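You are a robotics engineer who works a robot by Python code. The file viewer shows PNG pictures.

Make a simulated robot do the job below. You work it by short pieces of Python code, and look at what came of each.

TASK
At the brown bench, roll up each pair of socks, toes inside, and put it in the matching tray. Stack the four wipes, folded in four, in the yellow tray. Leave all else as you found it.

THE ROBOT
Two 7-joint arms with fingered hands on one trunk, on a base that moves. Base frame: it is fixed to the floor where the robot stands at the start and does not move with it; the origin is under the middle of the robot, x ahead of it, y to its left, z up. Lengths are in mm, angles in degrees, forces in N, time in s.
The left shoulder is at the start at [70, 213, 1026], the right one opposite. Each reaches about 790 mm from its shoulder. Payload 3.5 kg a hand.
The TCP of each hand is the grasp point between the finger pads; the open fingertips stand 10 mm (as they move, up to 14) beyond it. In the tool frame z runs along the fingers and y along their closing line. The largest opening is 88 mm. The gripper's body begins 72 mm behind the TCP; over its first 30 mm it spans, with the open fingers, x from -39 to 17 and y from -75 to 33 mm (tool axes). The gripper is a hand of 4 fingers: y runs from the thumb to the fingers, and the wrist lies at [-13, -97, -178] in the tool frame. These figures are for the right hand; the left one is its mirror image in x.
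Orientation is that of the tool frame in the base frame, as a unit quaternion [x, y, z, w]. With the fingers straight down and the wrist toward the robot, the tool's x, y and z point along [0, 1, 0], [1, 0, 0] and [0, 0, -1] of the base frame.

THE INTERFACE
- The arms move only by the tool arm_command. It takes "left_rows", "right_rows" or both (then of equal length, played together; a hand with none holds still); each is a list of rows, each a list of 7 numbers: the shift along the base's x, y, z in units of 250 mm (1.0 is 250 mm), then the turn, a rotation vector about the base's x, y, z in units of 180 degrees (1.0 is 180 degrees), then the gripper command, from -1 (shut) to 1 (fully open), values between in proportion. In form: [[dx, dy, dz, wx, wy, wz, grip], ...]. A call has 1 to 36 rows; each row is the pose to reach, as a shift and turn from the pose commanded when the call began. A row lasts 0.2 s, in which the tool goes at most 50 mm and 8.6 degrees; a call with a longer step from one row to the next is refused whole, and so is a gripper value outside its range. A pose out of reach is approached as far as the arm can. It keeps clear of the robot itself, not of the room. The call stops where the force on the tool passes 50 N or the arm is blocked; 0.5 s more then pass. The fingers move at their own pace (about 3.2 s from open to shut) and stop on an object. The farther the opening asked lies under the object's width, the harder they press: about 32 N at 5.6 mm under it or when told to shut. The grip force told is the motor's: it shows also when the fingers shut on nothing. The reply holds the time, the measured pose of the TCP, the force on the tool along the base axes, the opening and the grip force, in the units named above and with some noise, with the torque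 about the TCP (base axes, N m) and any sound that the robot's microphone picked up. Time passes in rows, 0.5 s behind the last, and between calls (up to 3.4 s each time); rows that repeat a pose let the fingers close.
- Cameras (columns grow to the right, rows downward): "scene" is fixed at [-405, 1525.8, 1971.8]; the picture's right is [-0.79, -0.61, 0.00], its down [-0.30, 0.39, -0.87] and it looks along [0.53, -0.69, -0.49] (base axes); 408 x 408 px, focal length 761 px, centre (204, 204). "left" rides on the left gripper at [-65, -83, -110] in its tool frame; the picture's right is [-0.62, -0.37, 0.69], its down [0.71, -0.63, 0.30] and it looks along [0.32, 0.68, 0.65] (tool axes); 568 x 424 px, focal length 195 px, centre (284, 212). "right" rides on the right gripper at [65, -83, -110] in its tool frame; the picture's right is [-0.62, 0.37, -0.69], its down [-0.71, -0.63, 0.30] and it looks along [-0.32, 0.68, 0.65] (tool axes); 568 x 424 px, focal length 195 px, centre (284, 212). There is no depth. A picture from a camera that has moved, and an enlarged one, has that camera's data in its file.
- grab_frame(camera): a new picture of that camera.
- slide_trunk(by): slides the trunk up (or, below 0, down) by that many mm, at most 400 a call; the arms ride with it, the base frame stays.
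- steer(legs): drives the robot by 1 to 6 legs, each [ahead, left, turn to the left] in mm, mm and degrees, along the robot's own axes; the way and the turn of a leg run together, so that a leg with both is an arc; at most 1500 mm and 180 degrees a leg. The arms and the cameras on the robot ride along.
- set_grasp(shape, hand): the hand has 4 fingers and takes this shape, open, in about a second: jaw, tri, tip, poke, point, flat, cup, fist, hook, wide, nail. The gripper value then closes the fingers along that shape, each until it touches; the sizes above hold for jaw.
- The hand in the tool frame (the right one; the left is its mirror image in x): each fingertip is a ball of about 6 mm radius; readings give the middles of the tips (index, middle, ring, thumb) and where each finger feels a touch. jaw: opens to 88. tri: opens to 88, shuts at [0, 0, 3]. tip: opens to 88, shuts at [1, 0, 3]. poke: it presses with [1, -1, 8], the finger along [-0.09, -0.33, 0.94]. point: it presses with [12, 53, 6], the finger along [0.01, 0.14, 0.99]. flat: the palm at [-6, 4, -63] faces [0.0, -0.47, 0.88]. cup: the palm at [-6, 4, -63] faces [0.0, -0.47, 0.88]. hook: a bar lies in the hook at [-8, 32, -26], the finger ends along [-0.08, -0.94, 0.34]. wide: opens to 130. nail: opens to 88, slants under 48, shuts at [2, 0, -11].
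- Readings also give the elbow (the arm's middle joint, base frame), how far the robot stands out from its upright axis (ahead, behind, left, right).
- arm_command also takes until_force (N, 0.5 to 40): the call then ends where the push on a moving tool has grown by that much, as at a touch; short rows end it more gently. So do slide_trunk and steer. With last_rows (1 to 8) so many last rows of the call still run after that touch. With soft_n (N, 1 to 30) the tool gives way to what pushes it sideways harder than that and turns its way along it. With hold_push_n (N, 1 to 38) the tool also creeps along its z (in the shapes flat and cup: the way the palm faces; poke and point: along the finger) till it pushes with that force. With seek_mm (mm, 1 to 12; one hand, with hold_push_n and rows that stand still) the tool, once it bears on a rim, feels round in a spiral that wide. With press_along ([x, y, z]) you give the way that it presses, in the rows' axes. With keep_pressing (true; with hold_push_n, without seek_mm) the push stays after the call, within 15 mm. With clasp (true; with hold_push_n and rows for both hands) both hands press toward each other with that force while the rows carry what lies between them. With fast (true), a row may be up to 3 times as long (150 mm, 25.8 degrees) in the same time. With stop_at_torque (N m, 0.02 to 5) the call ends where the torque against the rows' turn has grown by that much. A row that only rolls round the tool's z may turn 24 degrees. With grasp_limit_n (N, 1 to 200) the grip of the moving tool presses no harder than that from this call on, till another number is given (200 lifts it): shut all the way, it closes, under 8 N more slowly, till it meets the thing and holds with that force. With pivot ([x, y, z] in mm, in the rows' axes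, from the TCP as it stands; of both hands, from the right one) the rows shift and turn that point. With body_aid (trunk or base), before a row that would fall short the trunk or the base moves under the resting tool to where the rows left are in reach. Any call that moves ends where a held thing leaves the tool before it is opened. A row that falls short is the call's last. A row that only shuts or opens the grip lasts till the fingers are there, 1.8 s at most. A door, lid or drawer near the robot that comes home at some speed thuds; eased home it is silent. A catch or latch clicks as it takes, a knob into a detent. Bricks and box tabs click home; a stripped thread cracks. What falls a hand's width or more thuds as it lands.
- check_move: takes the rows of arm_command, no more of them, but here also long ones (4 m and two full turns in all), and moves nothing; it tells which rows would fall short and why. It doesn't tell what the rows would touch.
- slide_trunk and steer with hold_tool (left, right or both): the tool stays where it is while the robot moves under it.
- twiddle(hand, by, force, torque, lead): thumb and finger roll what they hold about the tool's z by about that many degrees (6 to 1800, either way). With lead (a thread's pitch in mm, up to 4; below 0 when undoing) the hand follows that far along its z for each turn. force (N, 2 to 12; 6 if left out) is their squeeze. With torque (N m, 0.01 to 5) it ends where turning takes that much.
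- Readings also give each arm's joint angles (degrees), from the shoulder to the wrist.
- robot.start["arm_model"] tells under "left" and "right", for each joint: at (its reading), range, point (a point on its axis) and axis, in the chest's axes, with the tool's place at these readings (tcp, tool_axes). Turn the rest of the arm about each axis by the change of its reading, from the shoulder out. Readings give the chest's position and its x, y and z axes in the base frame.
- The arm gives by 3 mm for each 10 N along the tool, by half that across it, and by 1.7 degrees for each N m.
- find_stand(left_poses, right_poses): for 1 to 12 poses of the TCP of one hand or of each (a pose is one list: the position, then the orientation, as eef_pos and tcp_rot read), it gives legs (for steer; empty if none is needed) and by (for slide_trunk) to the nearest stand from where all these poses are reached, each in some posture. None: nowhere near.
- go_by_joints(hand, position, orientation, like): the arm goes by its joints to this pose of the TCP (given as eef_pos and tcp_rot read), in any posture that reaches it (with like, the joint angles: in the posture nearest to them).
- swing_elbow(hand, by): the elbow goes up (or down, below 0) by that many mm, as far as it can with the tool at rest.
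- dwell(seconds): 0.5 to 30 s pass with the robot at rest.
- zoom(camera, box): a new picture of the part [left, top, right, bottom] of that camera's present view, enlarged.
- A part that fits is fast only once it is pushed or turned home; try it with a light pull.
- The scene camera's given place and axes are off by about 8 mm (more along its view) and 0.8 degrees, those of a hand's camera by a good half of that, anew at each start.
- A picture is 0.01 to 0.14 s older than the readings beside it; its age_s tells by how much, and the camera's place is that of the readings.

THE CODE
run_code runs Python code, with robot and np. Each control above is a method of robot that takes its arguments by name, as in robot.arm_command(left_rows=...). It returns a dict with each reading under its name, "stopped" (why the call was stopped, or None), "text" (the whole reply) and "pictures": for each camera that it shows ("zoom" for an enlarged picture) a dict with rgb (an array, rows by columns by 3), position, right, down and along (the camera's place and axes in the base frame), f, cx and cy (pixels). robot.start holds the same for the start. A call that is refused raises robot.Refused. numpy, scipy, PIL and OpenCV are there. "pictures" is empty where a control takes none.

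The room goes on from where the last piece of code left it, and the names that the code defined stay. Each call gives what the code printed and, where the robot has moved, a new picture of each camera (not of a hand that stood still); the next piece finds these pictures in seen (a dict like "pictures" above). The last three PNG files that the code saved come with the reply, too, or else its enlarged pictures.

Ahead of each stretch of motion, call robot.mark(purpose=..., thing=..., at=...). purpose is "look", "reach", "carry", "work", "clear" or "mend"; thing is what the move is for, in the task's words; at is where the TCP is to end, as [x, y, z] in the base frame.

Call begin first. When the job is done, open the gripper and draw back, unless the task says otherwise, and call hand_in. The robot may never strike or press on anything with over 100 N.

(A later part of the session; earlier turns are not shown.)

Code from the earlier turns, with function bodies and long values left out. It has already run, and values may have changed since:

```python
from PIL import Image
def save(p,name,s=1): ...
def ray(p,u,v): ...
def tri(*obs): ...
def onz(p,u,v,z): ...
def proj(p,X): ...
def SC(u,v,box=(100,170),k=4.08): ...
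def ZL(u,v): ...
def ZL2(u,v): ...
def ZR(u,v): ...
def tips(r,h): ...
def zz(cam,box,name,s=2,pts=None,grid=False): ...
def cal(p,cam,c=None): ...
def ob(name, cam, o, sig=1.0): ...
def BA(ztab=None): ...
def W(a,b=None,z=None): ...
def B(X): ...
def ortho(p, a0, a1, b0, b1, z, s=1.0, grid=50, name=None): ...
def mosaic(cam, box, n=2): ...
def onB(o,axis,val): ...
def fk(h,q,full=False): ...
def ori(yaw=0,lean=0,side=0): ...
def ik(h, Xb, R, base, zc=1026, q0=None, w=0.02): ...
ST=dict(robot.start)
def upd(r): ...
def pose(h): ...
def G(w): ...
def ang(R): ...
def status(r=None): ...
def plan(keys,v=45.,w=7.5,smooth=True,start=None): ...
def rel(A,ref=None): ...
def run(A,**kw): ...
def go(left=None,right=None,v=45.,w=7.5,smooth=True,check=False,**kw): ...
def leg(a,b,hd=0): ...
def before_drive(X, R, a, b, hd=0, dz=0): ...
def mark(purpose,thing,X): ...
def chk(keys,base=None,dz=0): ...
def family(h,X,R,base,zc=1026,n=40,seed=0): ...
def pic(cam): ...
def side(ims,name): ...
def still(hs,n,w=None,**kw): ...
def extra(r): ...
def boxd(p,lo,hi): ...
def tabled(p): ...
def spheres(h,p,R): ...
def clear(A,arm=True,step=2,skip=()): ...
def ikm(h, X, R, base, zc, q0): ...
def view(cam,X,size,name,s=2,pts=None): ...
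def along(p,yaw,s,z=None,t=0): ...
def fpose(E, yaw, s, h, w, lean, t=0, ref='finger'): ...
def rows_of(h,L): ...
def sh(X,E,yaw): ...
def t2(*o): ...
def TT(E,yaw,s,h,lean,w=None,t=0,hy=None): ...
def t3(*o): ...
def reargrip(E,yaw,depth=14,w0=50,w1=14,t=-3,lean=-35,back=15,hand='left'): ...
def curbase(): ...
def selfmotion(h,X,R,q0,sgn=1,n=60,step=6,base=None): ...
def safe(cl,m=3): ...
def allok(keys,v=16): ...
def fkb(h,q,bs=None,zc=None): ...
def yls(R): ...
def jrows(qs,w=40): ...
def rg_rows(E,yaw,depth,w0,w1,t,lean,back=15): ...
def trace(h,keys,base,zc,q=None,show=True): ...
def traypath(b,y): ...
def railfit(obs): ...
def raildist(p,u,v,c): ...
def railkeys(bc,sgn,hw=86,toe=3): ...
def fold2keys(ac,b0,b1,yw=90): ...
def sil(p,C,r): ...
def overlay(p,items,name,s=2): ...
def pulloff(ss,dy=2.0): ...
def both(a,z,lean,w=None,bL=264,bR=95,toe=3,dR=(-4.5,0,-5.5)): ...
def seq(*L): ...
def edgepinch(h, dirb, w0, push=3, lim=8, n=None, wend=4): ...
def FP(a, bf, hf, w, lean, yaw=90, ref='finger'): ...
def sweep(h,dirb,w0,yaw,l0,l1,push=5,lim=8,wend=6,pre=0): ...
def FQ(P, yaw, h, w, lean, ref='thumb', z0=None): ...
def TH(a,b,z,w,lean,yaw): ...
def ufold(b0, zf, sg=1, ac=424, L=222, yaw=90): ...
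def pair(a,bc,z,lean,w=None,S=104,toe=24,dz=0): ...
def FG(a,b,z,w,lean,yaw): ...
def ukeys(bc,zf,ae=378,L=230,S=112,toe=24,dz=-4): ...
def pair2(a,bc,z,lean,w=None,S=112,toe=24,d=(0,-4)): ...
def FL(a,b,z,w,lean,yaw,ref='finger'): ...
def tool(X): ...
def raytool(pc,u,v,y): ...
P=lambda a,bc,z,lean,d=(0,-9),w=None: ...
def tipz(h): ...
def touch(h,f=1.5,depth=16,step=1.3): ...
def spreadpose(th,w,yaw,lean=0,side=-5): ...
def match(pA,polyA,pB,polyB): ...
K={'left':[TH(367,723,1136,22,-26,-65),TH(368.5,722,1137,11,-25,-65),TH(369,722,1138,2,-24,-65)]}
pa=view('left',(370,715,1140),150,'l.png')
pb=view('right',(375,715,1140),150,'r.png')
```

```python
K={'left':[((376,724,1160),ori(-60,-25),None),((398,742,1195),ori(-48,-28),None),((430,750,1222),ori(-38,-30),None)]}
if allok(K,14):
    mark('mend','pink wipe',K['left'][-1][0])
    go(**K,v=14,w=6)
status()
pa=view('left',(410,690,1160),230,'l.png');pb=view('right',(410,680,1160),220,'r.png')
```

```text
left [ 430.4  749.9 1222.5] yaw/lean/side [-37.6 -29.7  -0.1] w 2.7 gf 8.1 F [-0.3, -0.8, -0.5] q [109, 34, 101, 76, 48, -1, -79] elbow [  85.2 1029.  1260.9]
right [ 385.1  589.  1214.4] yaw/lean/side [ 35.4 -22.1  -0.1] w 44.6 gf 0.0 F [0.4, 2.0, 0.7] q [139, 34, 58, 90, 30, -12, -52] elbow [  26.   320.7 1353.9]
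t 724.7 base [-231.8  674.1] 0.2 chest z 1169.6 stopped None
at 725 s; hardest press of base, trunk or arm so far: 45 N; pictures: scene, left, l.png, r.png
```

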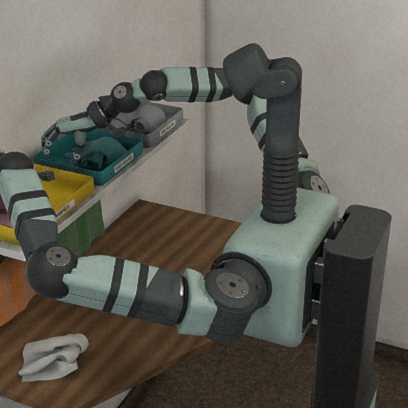

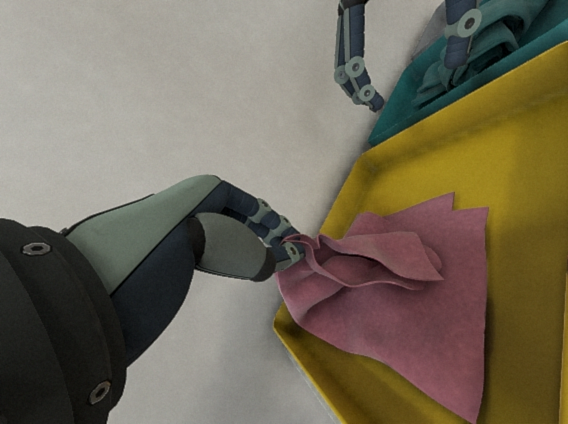

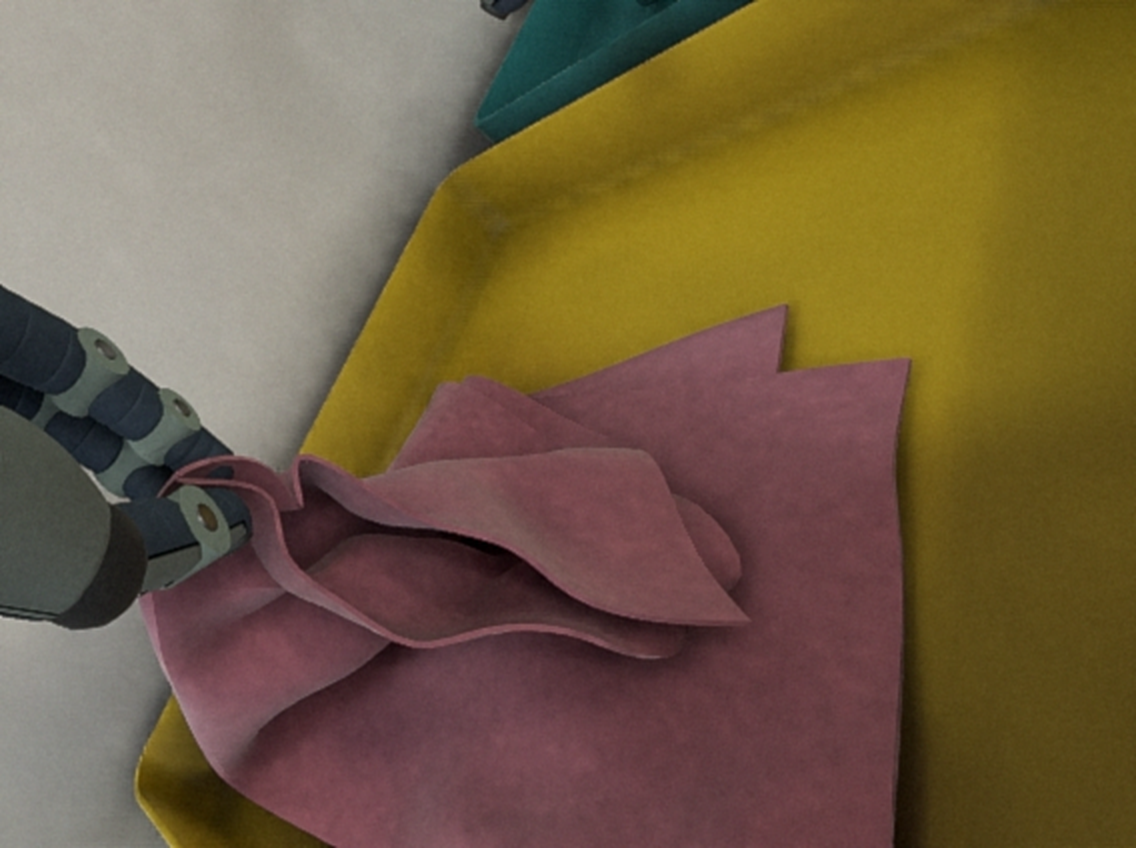

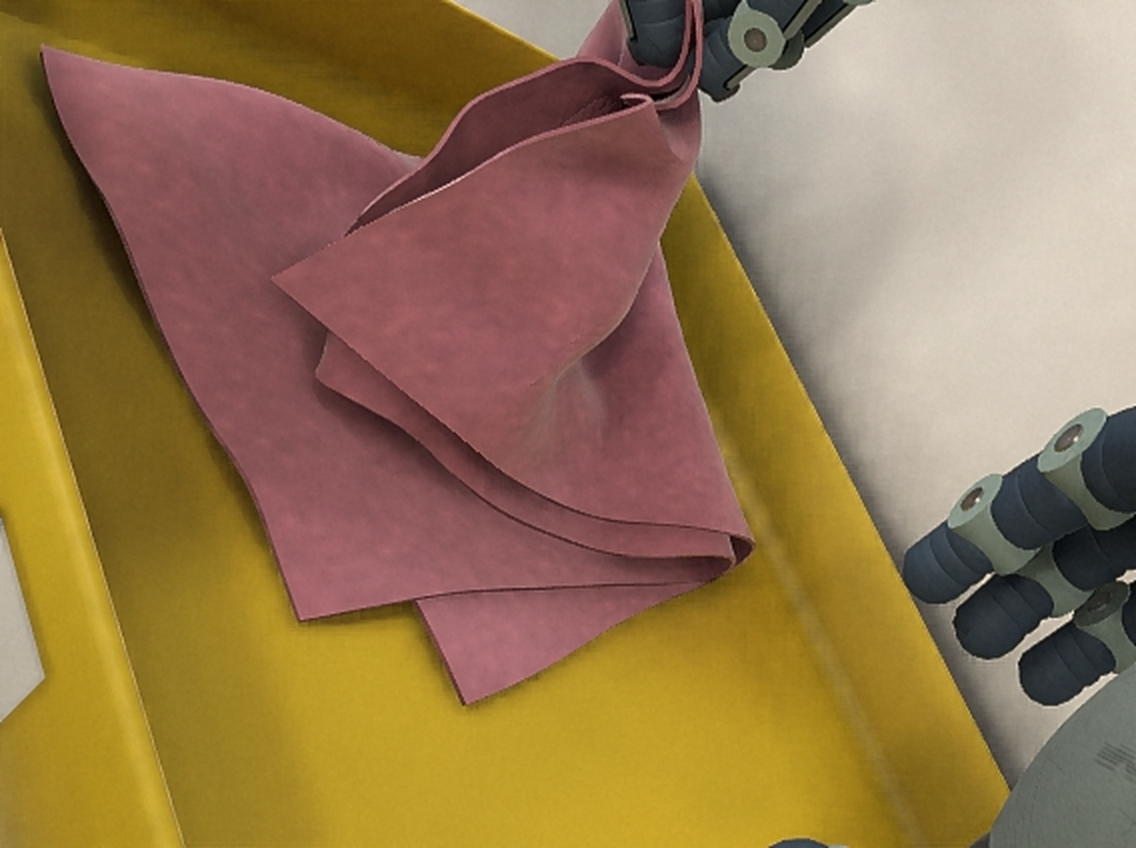

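```python
pl3=pic('left');pr3=pic('right')
print('top corner',t3((pb,272,278),(pa,750,622)))
print('3rd hem kink',t3((pb,316,375),(pa,740,570)))
print('2nd corner',t3((pb,300,621),(pa,910,360)))
print('bottom corner',t3((pb,466,705),(pa,787,305)))
print('lower left',t3((pb,42,46),(pl3,477*2,423*2)),onB((pb,21,23),2,1132))
print('fold right',t3((pb,752,542),(pa,440,385)))
print('top hem');match(pa,[(710,575),(680,510),(650,455)],pb,[(272,278),(335,335),(420,400),(500,475),(560,508),(620,521),(750,540)])
print('top front edge');match(pa,[(690,625),(610,610),(540,570),(470,535),(380,520),(305,465)],pb,[(272,278),(345,237),(440,190),(520,145),(600,120),(650,103)])
print('3rd front edge');match(pa,[(660,658),(560,632),(490,632),(410,645),(300,590)],pb,[(345,237),(360,215),(425,160),(470,100),(530,75),(580,57),(620,70)])
i1=ortho(pl3,320,530,540,830,1131,2.2,25);i2=ortho(pr3,320,530,540,830,1131,2.2,25)
im=Image.new('RGB',(i1.width*2,i1.height));im.paste(i1,(0,0));im.paste(i2,(i1.width,0));im.save('o.png')
```

```text
top corner (array([ 373.9,  722.9, 1141.2]), [1.3, 1.3])
3rd hem kink (array([ 383.5,  708.5, 1131.5]), [1.6, 1.6])
2nd corner (array([ 366.5,  655.8, 1128. ]), [1.1, 1.1])
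bottom corner (array([ 391.3,  635. , 1128.5]), [1.4, 1.4])
lower left (array([ 354.8,  784.3, 1127.1]), [0.7, 0.7]) [ 351.2  777.9 1132. ]
fold right (array([ 477.6,  660.2, 1146.1]), [2.4, 2.4])
top hem
(710, 575) (array([ 387.4,  712. , 1136.3]), [0.1, 0.1]) 16
(680, 510) (array([ 394. ,  699.6, 1140. ]), [0.2, 0.2]) 25
(650, 455) (array([ 405.8,  684.5, 1139. ]), [0.1, 0.1]) 37
top front edge
(690, 625) (array([ 380.8,  727.6, 1147.6]), [0.1, 0.1]) 12
(610, 610) (array([ 389. ,  731.2, 1156.9]), [0.2, 0.2]) 23
(540, 570) (array([ 394.3,  731. , 1169.5]), [0.2, 0.2]) 33
(470, 535) (array([ 400. ,  731.8, 1183.2]), [0.2, 0.2]) 46
(380, 520) (array([ 412.6,  735.8, 1193.4]), [0.2, 0.2]) 60
(305, 465) (array([ 419.2,  733.2, 1208.6]), [2.1, 2.1]) 79
3rd front edge
(660, 658) (array([ 386.7,  733.9, 1145.2]), [0.8, 0.8]) 0
(560, 632) (array([ 392.8,  739.4, 1162.2]), [0.2, 0.2]) 23
(490, 632) (array([ 398.2,  745.8, 1171.8]), [0.0, 0.0]) 33
(410, 645) (array([ 407.1,  754.7, 1179.2]), [0.2, 0.2]) 44
(300, 590) (array([ 421.8,  755.4, 1197.3]), [0.0, 0.0]) 71
at 725 s; hardest press of base, trunk or arm so far: 45 N; pictures: o.png
```

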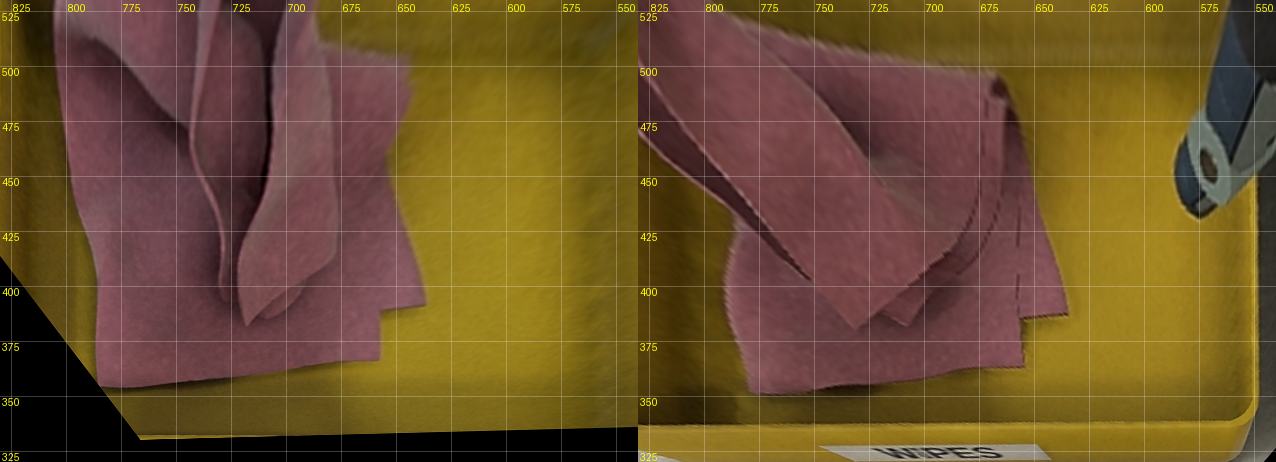

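```python
K={'left':[((440,744,1238),ori(-38,-30),None),((448,736,1250),ori(-38,-30),None)]}
if allok(K,10):
    mark('mend','pink wipe',K['left'][-1][0])
    go(**K,v=10,w=6)
status()
pa=view('left',(410,700,1165),230,'l.png');pb=view('right',(410,690,1165),220,'r.png')
```

```text
left [ 447.6  736.1 1249.5] yaw/lean/side [-37.9 -29.7  -0.1] w 2.7 gf 8.1 F [-0.1, -0.5, -0.9] q [113, 27, 99, 64, 49, -5, -81] elbow [  92.5  997.5 1282. ]
right [ 385.2  589.2 1214.5] yaw/lean/side [ 35.4 -22.1  -0.1] w 44.6 gf 0.0 F [0.3, 2.0, 0.6] q [139, 34, 58, 90, 30, -12, -52] elbow [  26.   320.7 1353.9]
t 726.2 base [-231.8  674.1] 0.2 chest z 1169.6 stopped None
at 727 s; hardest press of base, trunk or arm so far: 45 N; pictures: scene, left, l.png, r.png
```

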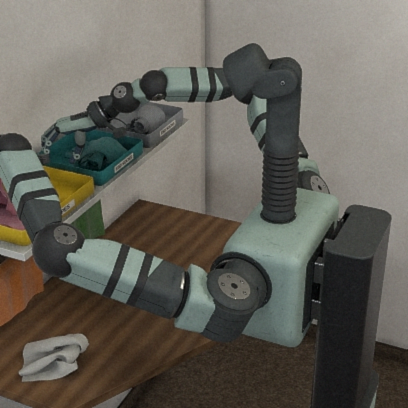

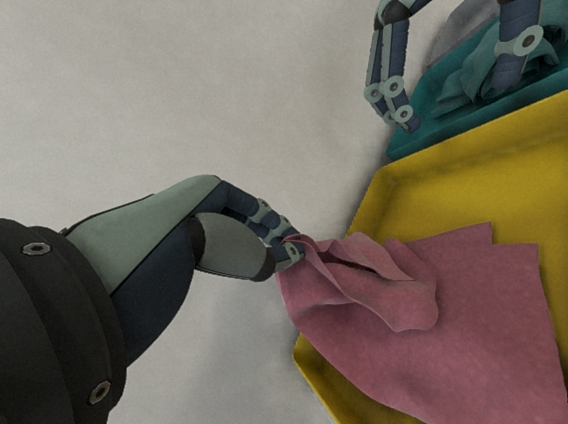

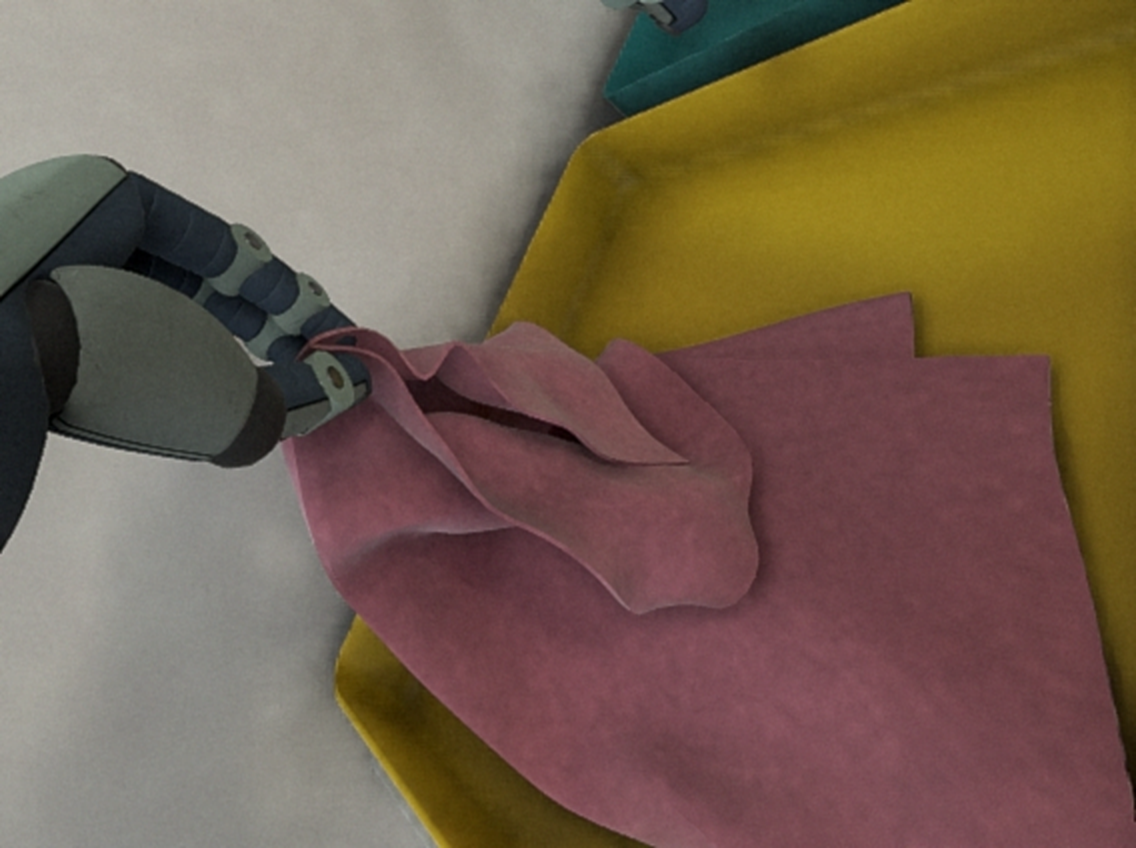

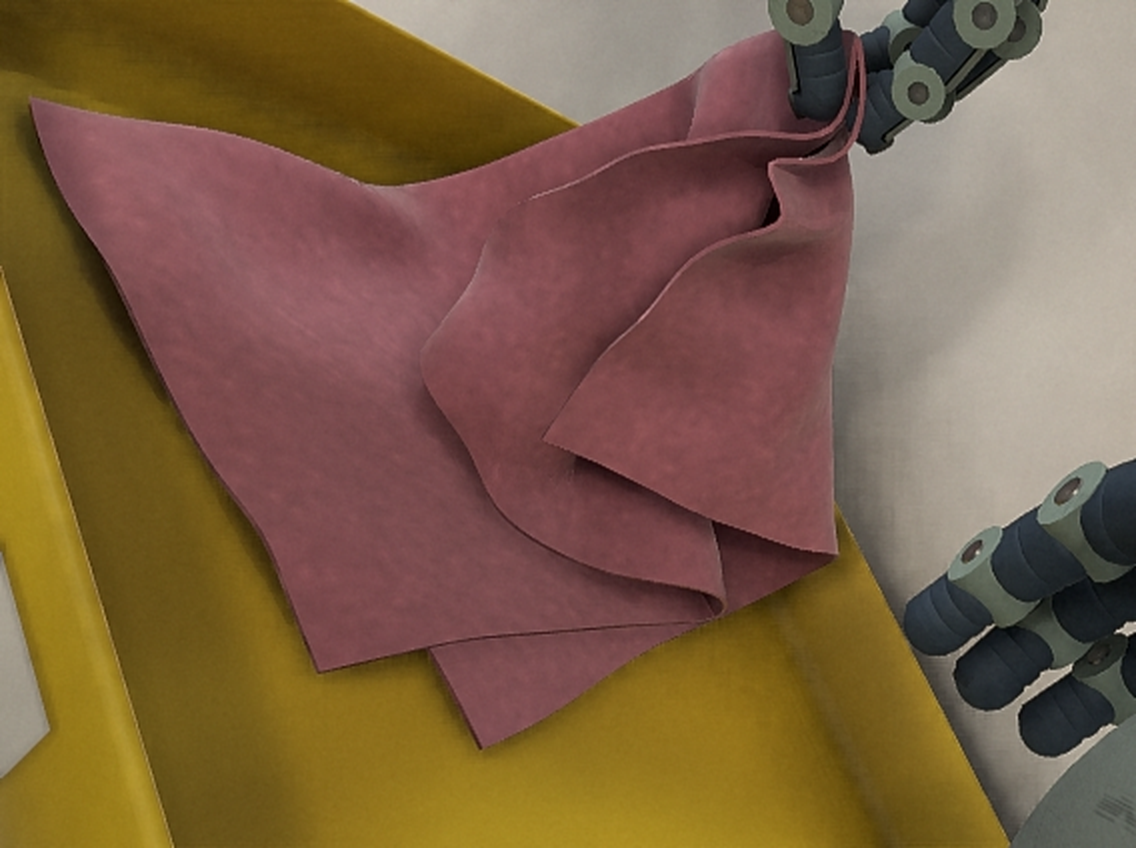

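```python
K={'left':[((452,732,1268),ori(-38,-30),None),((452,730,1288),ori(-38,-30),None)]}
if allok(K,10):
    mark('mend','pink wipe',K['left'][-1][0])
    go(**K,v=10,w=6)
status()
pa=view('left',(420,700,1185),250,'l.png');pb=view('right',(420,700,1190),250,'r.png')
```

```text
left [ 451.8  730.2 1288.3] yaw/lean/side [-38.6 -30.3   0.2] w 2.7 gf 8.0 F [0.2, -0.7, -0.5] q [118, 22, 98, 54, 51, -11, -83] elbow [  90.2  971.2 1307. ]
right [ 384.8  589.  1214.7] yaw/lean/side [ 35.4 -22.1  -0.1] w 44.6 gf 0.0 F [0.3, 2.1, 0.7] q [139, 34, 58, 90, 30, -12, -52] elbow [  26.   320.7 1353.9]
t 727.7 base [-231.8  674.1] 0.2 chest z 1169.6 stopped None
at 728 s; hardest press of base, trunk or arm so far: 45 N; pictures: scene, left, l.png, r.png
```

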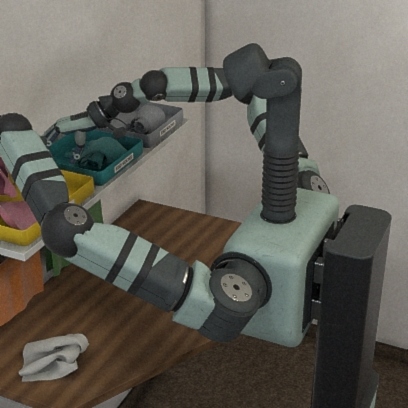

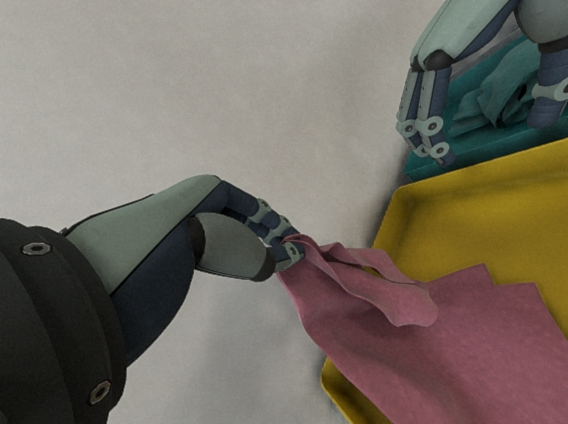

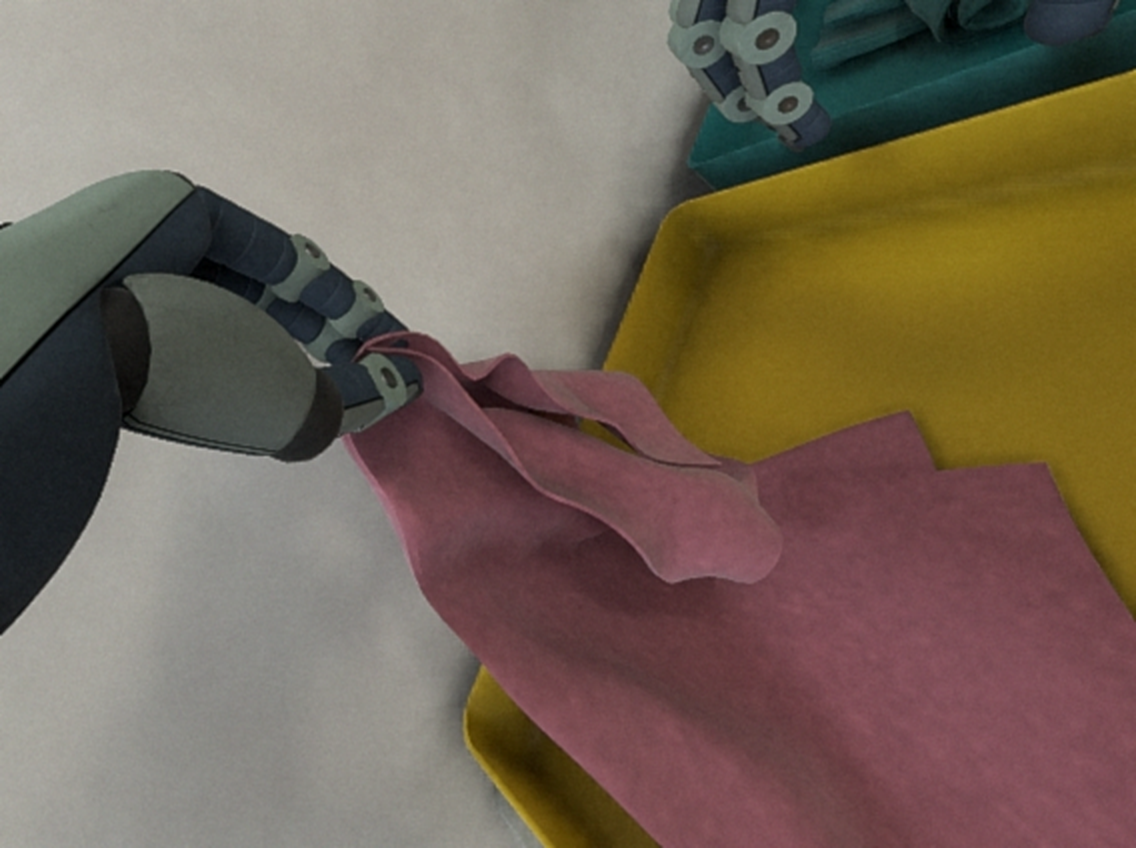

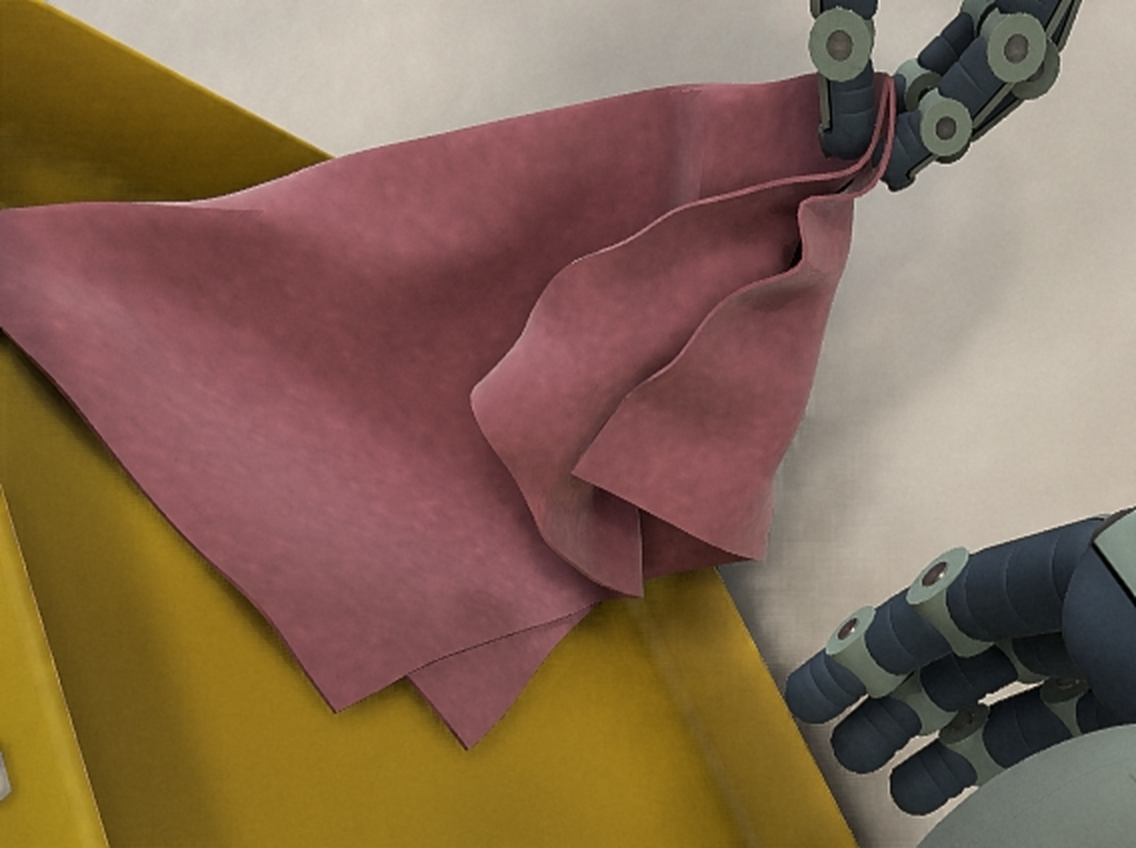

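```python
print('top corner',t3((pb,572,472),(pa,720,466)))
print('top hem bend',t3((pb,763,559),(pa,640,377)))
print('3rd kink hem',t3((pb,470,400),(pa,778,555)))
print('3rd kink front',t3((pb,560,275),(pa,670,581)))
print('3rd hem bend',t3((pb,642,597),(pa,750,465)))
print('2nd corner',t3((pb,336,712),(pa,1046,464)))
print('bottom corner',t3((pb,469,750),(pa,907,411)))
pl3=pic('left');pr3=pic('right')
Image.fromarray(pr3['rgb']).resize((1136,848),Image.BICUBIC).save('r.png')
s=view('scene',(420,740,1190),300,'s.png')
```

```text
top corner (array([ 434.6,  698.9, 1177.8]), [1.8, 1.8])
top hem bend (array([ 473.6,  669.2, 1189.6]), [5.3, 5.3])
3rd kink hem (array([ 415.2,  719. , 1173.2]), [2.0, 2.0])
3rd kink front (array([ 424.1,  739.3, 1202.2]), [1.7, 1.7])
3rd hem bend (array([ 455.1,  678.6, 1154.7]), [10.8, 10.8])
2nd corner (array([ 386.6,  659.9, 1127.9]), [0.4, 0.4])
bottom corner (array([ 417.3,  647.3, 1127.9]), [1.0, 1.0])
at 728 s; hardest press of base, trunk or arm so far: 45 N; pictures: r.png, s.png
```

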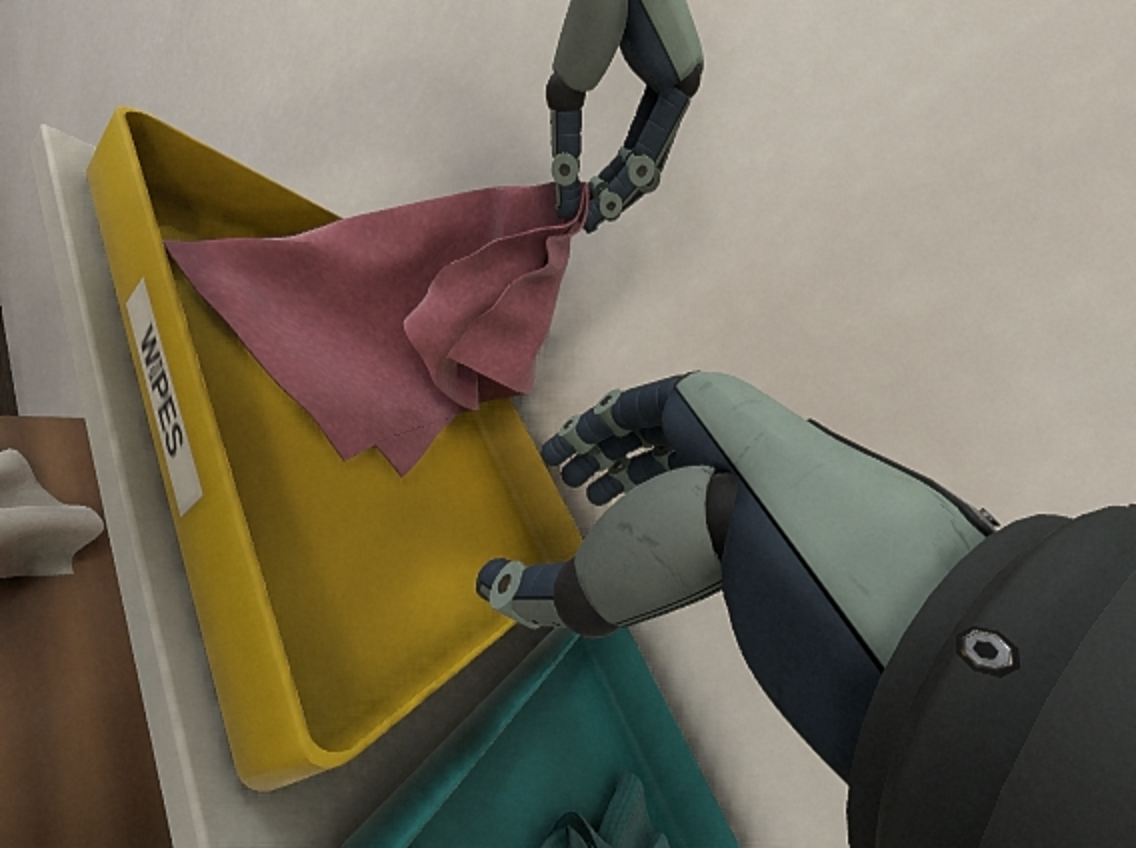

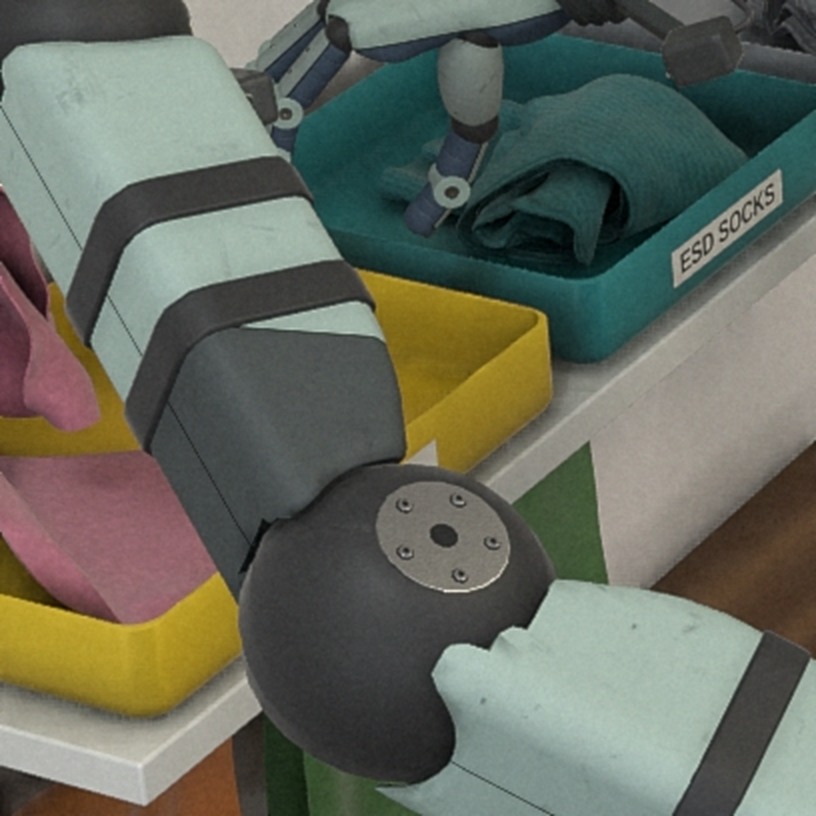

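```python
print(robot.start['chest position'] if 'chest position' in robot.start else [k for k in robot.start])
print(robot.start['arm_model']['right'])
K={'left':[((440,735,1340),ori(-35,-32),None),((400,740,1345),ori(-30,-35),None)]}
print(chk(K,base=curbase()[0],dz=100))
```

```text
[2.7, 0.0, 1026.1]
{'at': [152.12, 20.94, 51.05, 90.62, 60.79, -23.14, -22.3], 'range': [[-66.0, 170.0], [-23.0, 147.0], [-147.0, 147.0], [2.0, 144.0], [-84.0, 84.0], [-115.0, 115.0], [-172.0, 172.0]], 'point': [[67.2, -145.4, 0.3], [67.2, -212.9, 0.3], [105.7, -244.6, 73.5], [215.3, -297.4, 242.9], [379.0, -145.7, 254.6], [439.9, -157.0, 217.2], [472.9, -157.3, 173.2]], 'axis': [[0.0, -1.0, 0.0], [0.8852, 0.0, -0.4653], [0.4345, -0.3575, 0.8267], [-0.5838, 0.5871, 0.5608], [-0.4419, 0.3496, -0.8261], [-0.3095, -0.9238, -0.2253], [0.6005, -0.0062, -0.7996]], 'slides': [False, False, False, False, False, False, False], 'tcp': [536.5, -145.5, 39.2], 'tool_axes': [[0.0067, 1.0, -0.0027], [1.0, -0.0067, -0.0016], [-0.0016, -0.0027, -1.0]]}
every row is in reach
at 728 s; hardest press of base, trunk or arm so far: 45 N; pictures: scene
```

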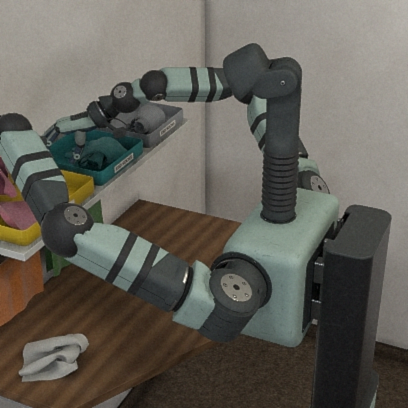

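```python
mark('mend','pink wipe',(400,735,1445))
upd(robot.slide_trunk(by=100))
K={'left':[((435,732,1425),ori(-35,-33),None),((395,735,1448),ori(-30,-36),None)],
   'right':[((350,575,1315),ori(33,-26),None),((300,560,1315),ori(30,-32),None)]}
if allok(K,25): go(**K,v=25,w=6)
status()
Image.fromarray(pic('right')['rgb']).resize((1136,848),Image.BICUBIC).save('r.png')
s=view('scene',(400,740,1290),420,'s.png')
```

```text
left [ 392.5  734.5 1450.2] yaw/lean/side [-29.6 -36.1   0. ] w 2.7 gf 7.8 F [-0.5, -0.4, -0.5] q [124, 29, 103, 75, 57, 5, -66] elbow [  61.3 1009.  1426. ]
right [ 297.7  560.1 1317.3] yaw/lean/side [ 29.7 -32.2  -0.1] w 44.6 gf 0.0 F [0.4, 2.7, 0.8] q [150, 52, 57, 121, 33, 8, -44] elbow [ -41.   247.1 1437.1]
t 732.4 base [-231.8  674.1] 0.2 chest z 1268.6 stopped None
at 734 s; hardest press of base, trunk or arm so far: 45 N; pictures: scene, right, left, r.png, s.png
```

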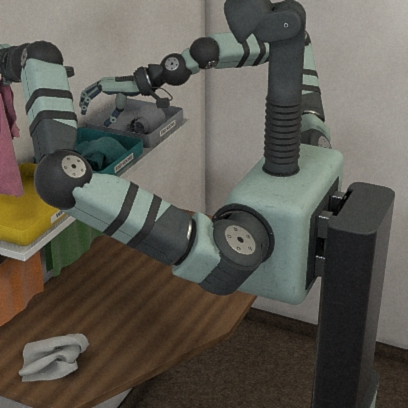

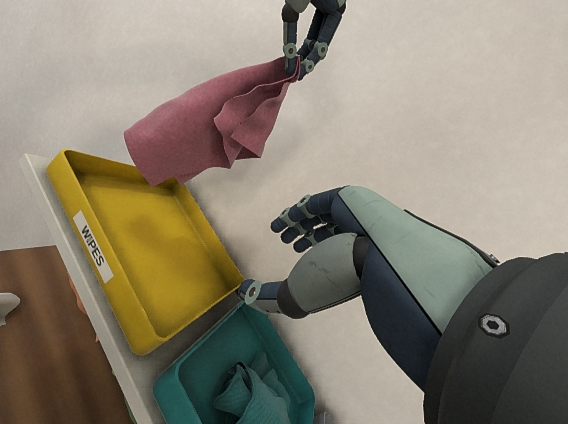

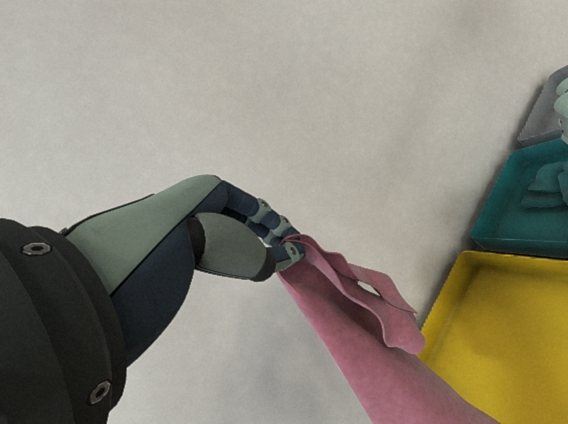

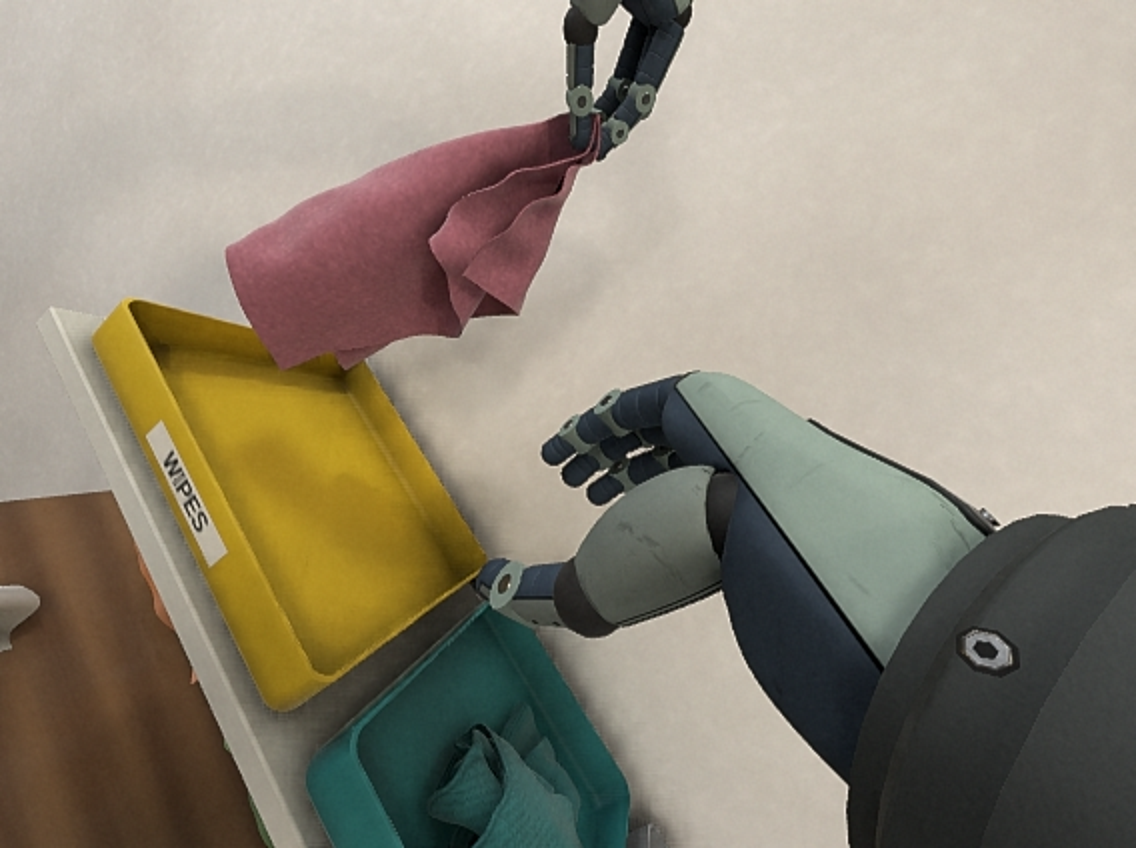

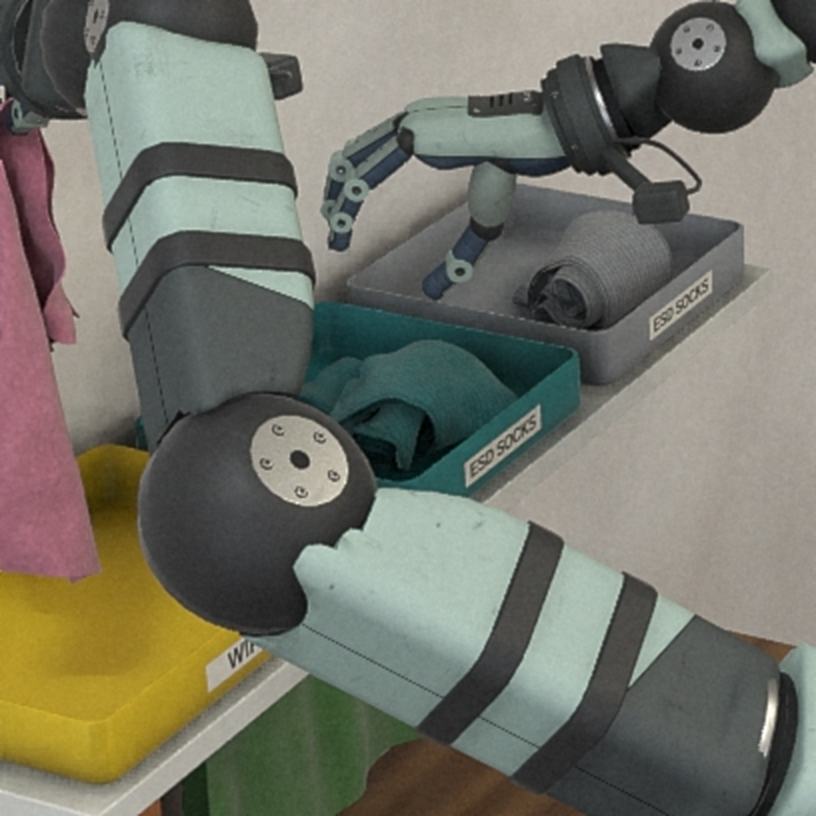

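```python
mark('mend','pink wipe',(174,431,1210))
upd(robot.steer(legs=[leg(-450,370,0)]));print(ST['stopped'] if 'stopped' in ST else '')
status()
if B(pose('left')[0])[0]<200:
    upd(robot.slide_trunk(by=-240))
status()
Image.fromarray(pic('right')['rgb']).resize((1136,848),Image.BICUBIC).save('r.png')
s=view('scene',(170,430,1080),450,'s.png')
```

```text
None
left [ 178.2  435.4 1450.3] yaw/lean/side [-29.6 -36.1   0. ] w 2.7 gf 8.0 F [-0.1, -0.6, -0.5] q [124, 29, 103, 75, 57, 5, -66] elbow [-153.2  710.5 1425.9]
right [  84.1  261.  1317.2] yaw/lean/side [ 29.8 -32.3   0.1] w 44.6 gf 0.1 F [0.2, 2.4, 0.9] q [150, 52, 57, 121, 33, 8, -44] elbow [-254.4  -51.8 1435.9]
t 737.2 base [-443.3  378.9] 0.6 chest z 1268.7 stopped None
left [ 178.6  436.9 1210.9] yaw/lean/side [-29.6 -36.1   0. ] w 2.7 gf 7.7 F [0.1, -0.5, -0.5] q [124, 29, 103, 75, 57, 5, -67] elbow [-154.5  709.7 1186.8]
right [  84.3  262.6 1078.2] yaw/lean/side [ 29.9 -32.1   0. ] w 44.6 gf 0.0 F [0.5, 2.5, 0.8] q [150, 51, 57, 120, 33, 8, -44] elbow [-254.2  -50.6 1197. ]
t 740.9 base [-443.3  378.9] 0.6 chest z 1028.8 stopped None
at 742 s; hardest press of base, trunk or arm so far: 45 N; pictures: scene, right, left, r.png, s.png
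```

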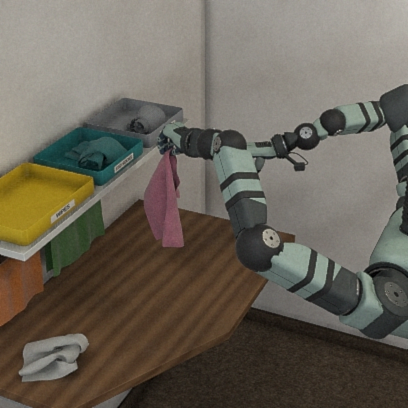

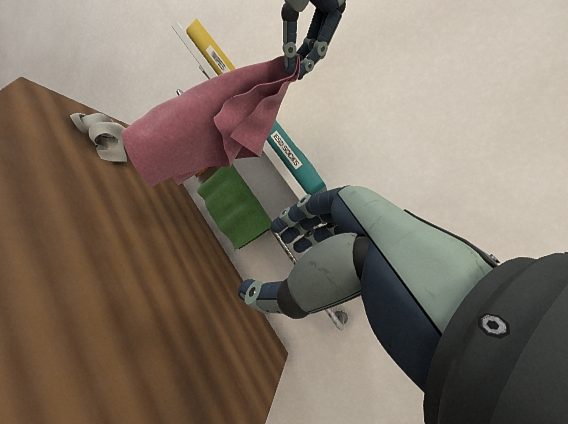

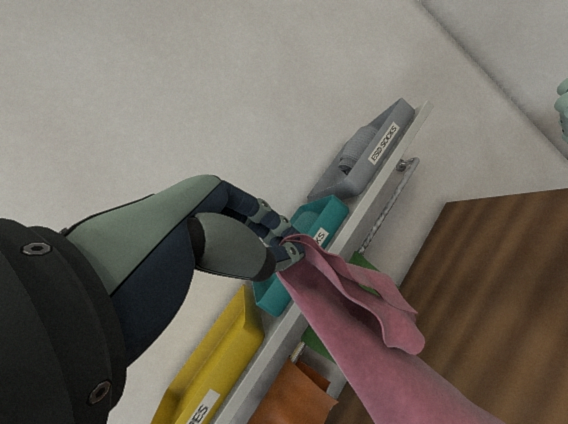

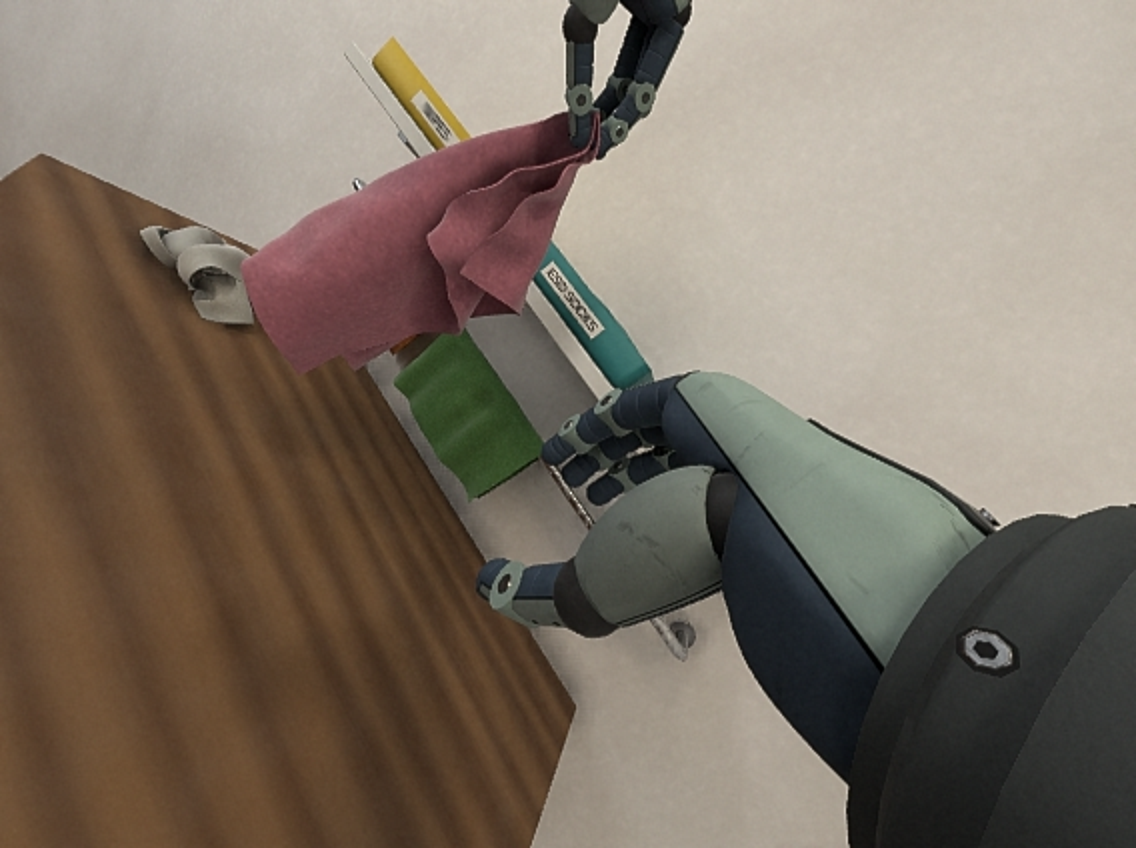

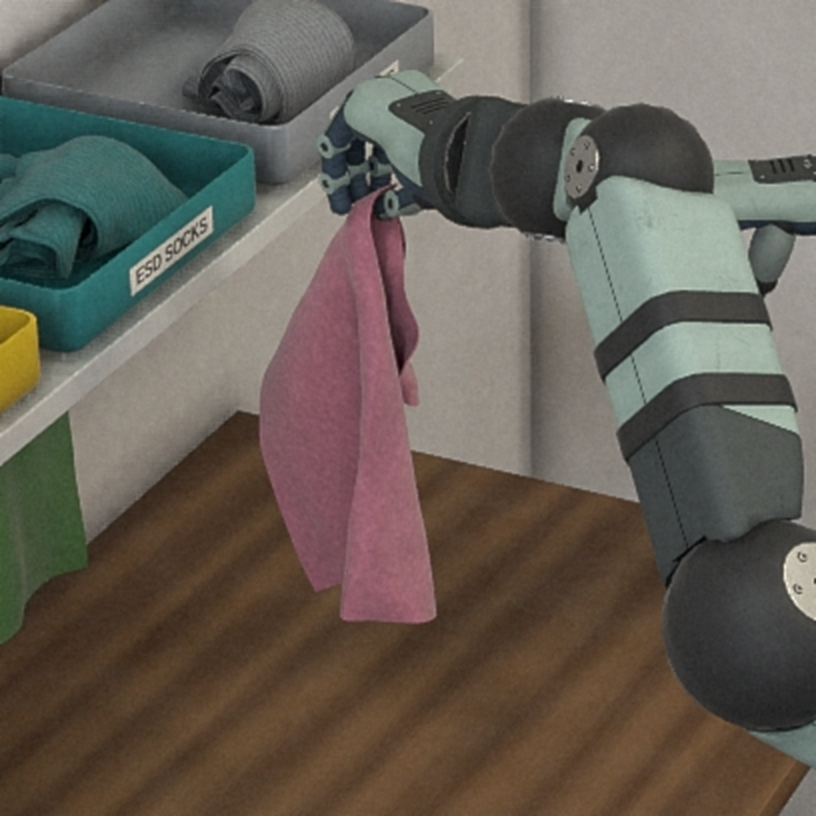

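```python
pr3=pic('right');pl3=pic('left')
print('K',t3((s,437,618),(pr3,243,262)))
print('F outer',t3((s,315,591),(pr3,357,368)))
print('outer bend',t3((s,262,405),(pr3,521,314)))
print('M2 ray', onB((s,171,310),2,985),onB((s,171,310),2,975))
print('2nd corner', onB((pr3,303/2,372/2),2,965),onB((pr3,303/2,372/2),2,955))
print('ear',t3((s,412,400),(pr3,428,240)))
```

```text
K (array([123.3, 491.5, 991.6]), [0.4, 0.4])
F outer (array([219. , 454.1, 960.6]), [2.0, 2.0])
outer bend (array([ 265.7,  428. , 1078. ]), [16.2, 16.2])
M2 ray [174.8 505.7 985. ] [182.4 492.  975. ]
2nd corner [152.8 432.4 965. ] [165.  442.8 955. ]
ear (array([ 160. ,  442.6, 1089.8]), [4.3, 4.3])
at 742 s; hardest press of base, trunk or arm so far: 45 N; pictures: none, as the robot has not moved
```

```python
K={'left':[((20,430,1150),ori(-25,-30),None),((-100,425,1040),ori(-22,-22),None),((-105,420,900),ori(-20,-12),None),((-40,420,850),ori(-20,-8),None),((60,420,832),ori(-20,-5),None),((130,420,826),ori(-20,-5),None)],
   'right':[((70,250,1040),ori(30,-30),None),((60,240,1000),ori(32,-28),None),((60,235,960),ori(35,-25),None),((65,235,935),ori(35,-22),None),((80,235,920),ori(38,-20),None),((95,235,910),ori(40,-20),None)]}
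ok=allok(K,40);print(ok)
if ok:
    mark('mend','pink wipe',K['left'][-1][0])
    go(**K,v=[44,44,40,30,22,20])
    status()
    pa=view('left',(30,400,790),330,'l.png');pb=view('right',(30,400,790),330,'r.png');s=view('scene',(30,400,790),400,'s.png')
```

```text
NOT OK left hand would fall short: row 8, 9, 10, 11, 12, 13, 14, 15 (row 8: joint 4 at its end (1 is at the shoulder); short by 8.0 mm and 0.0 degrees; another posture of the arm reaches the last pose; with body_aid the robot looks for a place from which the rows are in reach) {'left': {'IKerr': (39.6, 11)}, 'right': {}}
False
at 742 s; hardest press of base, trunk or arm so far: 45 N; pictures: scene
```

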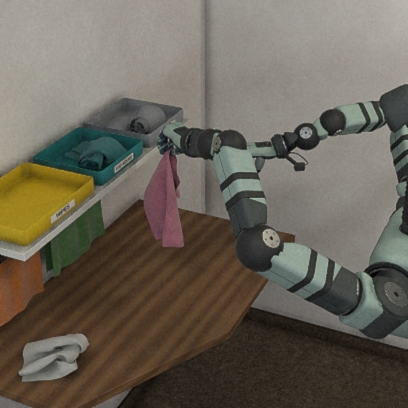

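```python
K['left']=[((40,430,1140),ori(-25,-28),None),((-62,425,1045),ori(-22,-12),None),((-70,420,905),ori(-20,-8),None),((-25,420,852),ori(-20,-6),None),((60,420,832),ori(-20,-5),None),((130,420,826),ori(-20,-5),None)]
ok=allok(K,40);print(ok)
if ok:
    mark('mend','pink wipe',K['left'][-1][0])
    go(**K,v=[44,40,36,28,22,20])
    status()
    pa=view('left',(30,400,790),330,'l.png');pb=view('right',(30,400,790),330,'r.png');s=view('scene',(30,400,790),400,'s.png')
```

```text
NOT OK left hand would fall short: row 11 (row 11: joint 4 at its end (1 is at the shoulder); short by 38.0 mm and 1.0 degrees; another posture of the arm reaches the last pose; with body_aid the robot looks for a place from which the rows are in reach) {'left': {'IKerr': (5.8, 9)}, 'right': {}}
False
at 742 s; hardest press of base, trunk or arm so far: 45 N; pictures: scene
```

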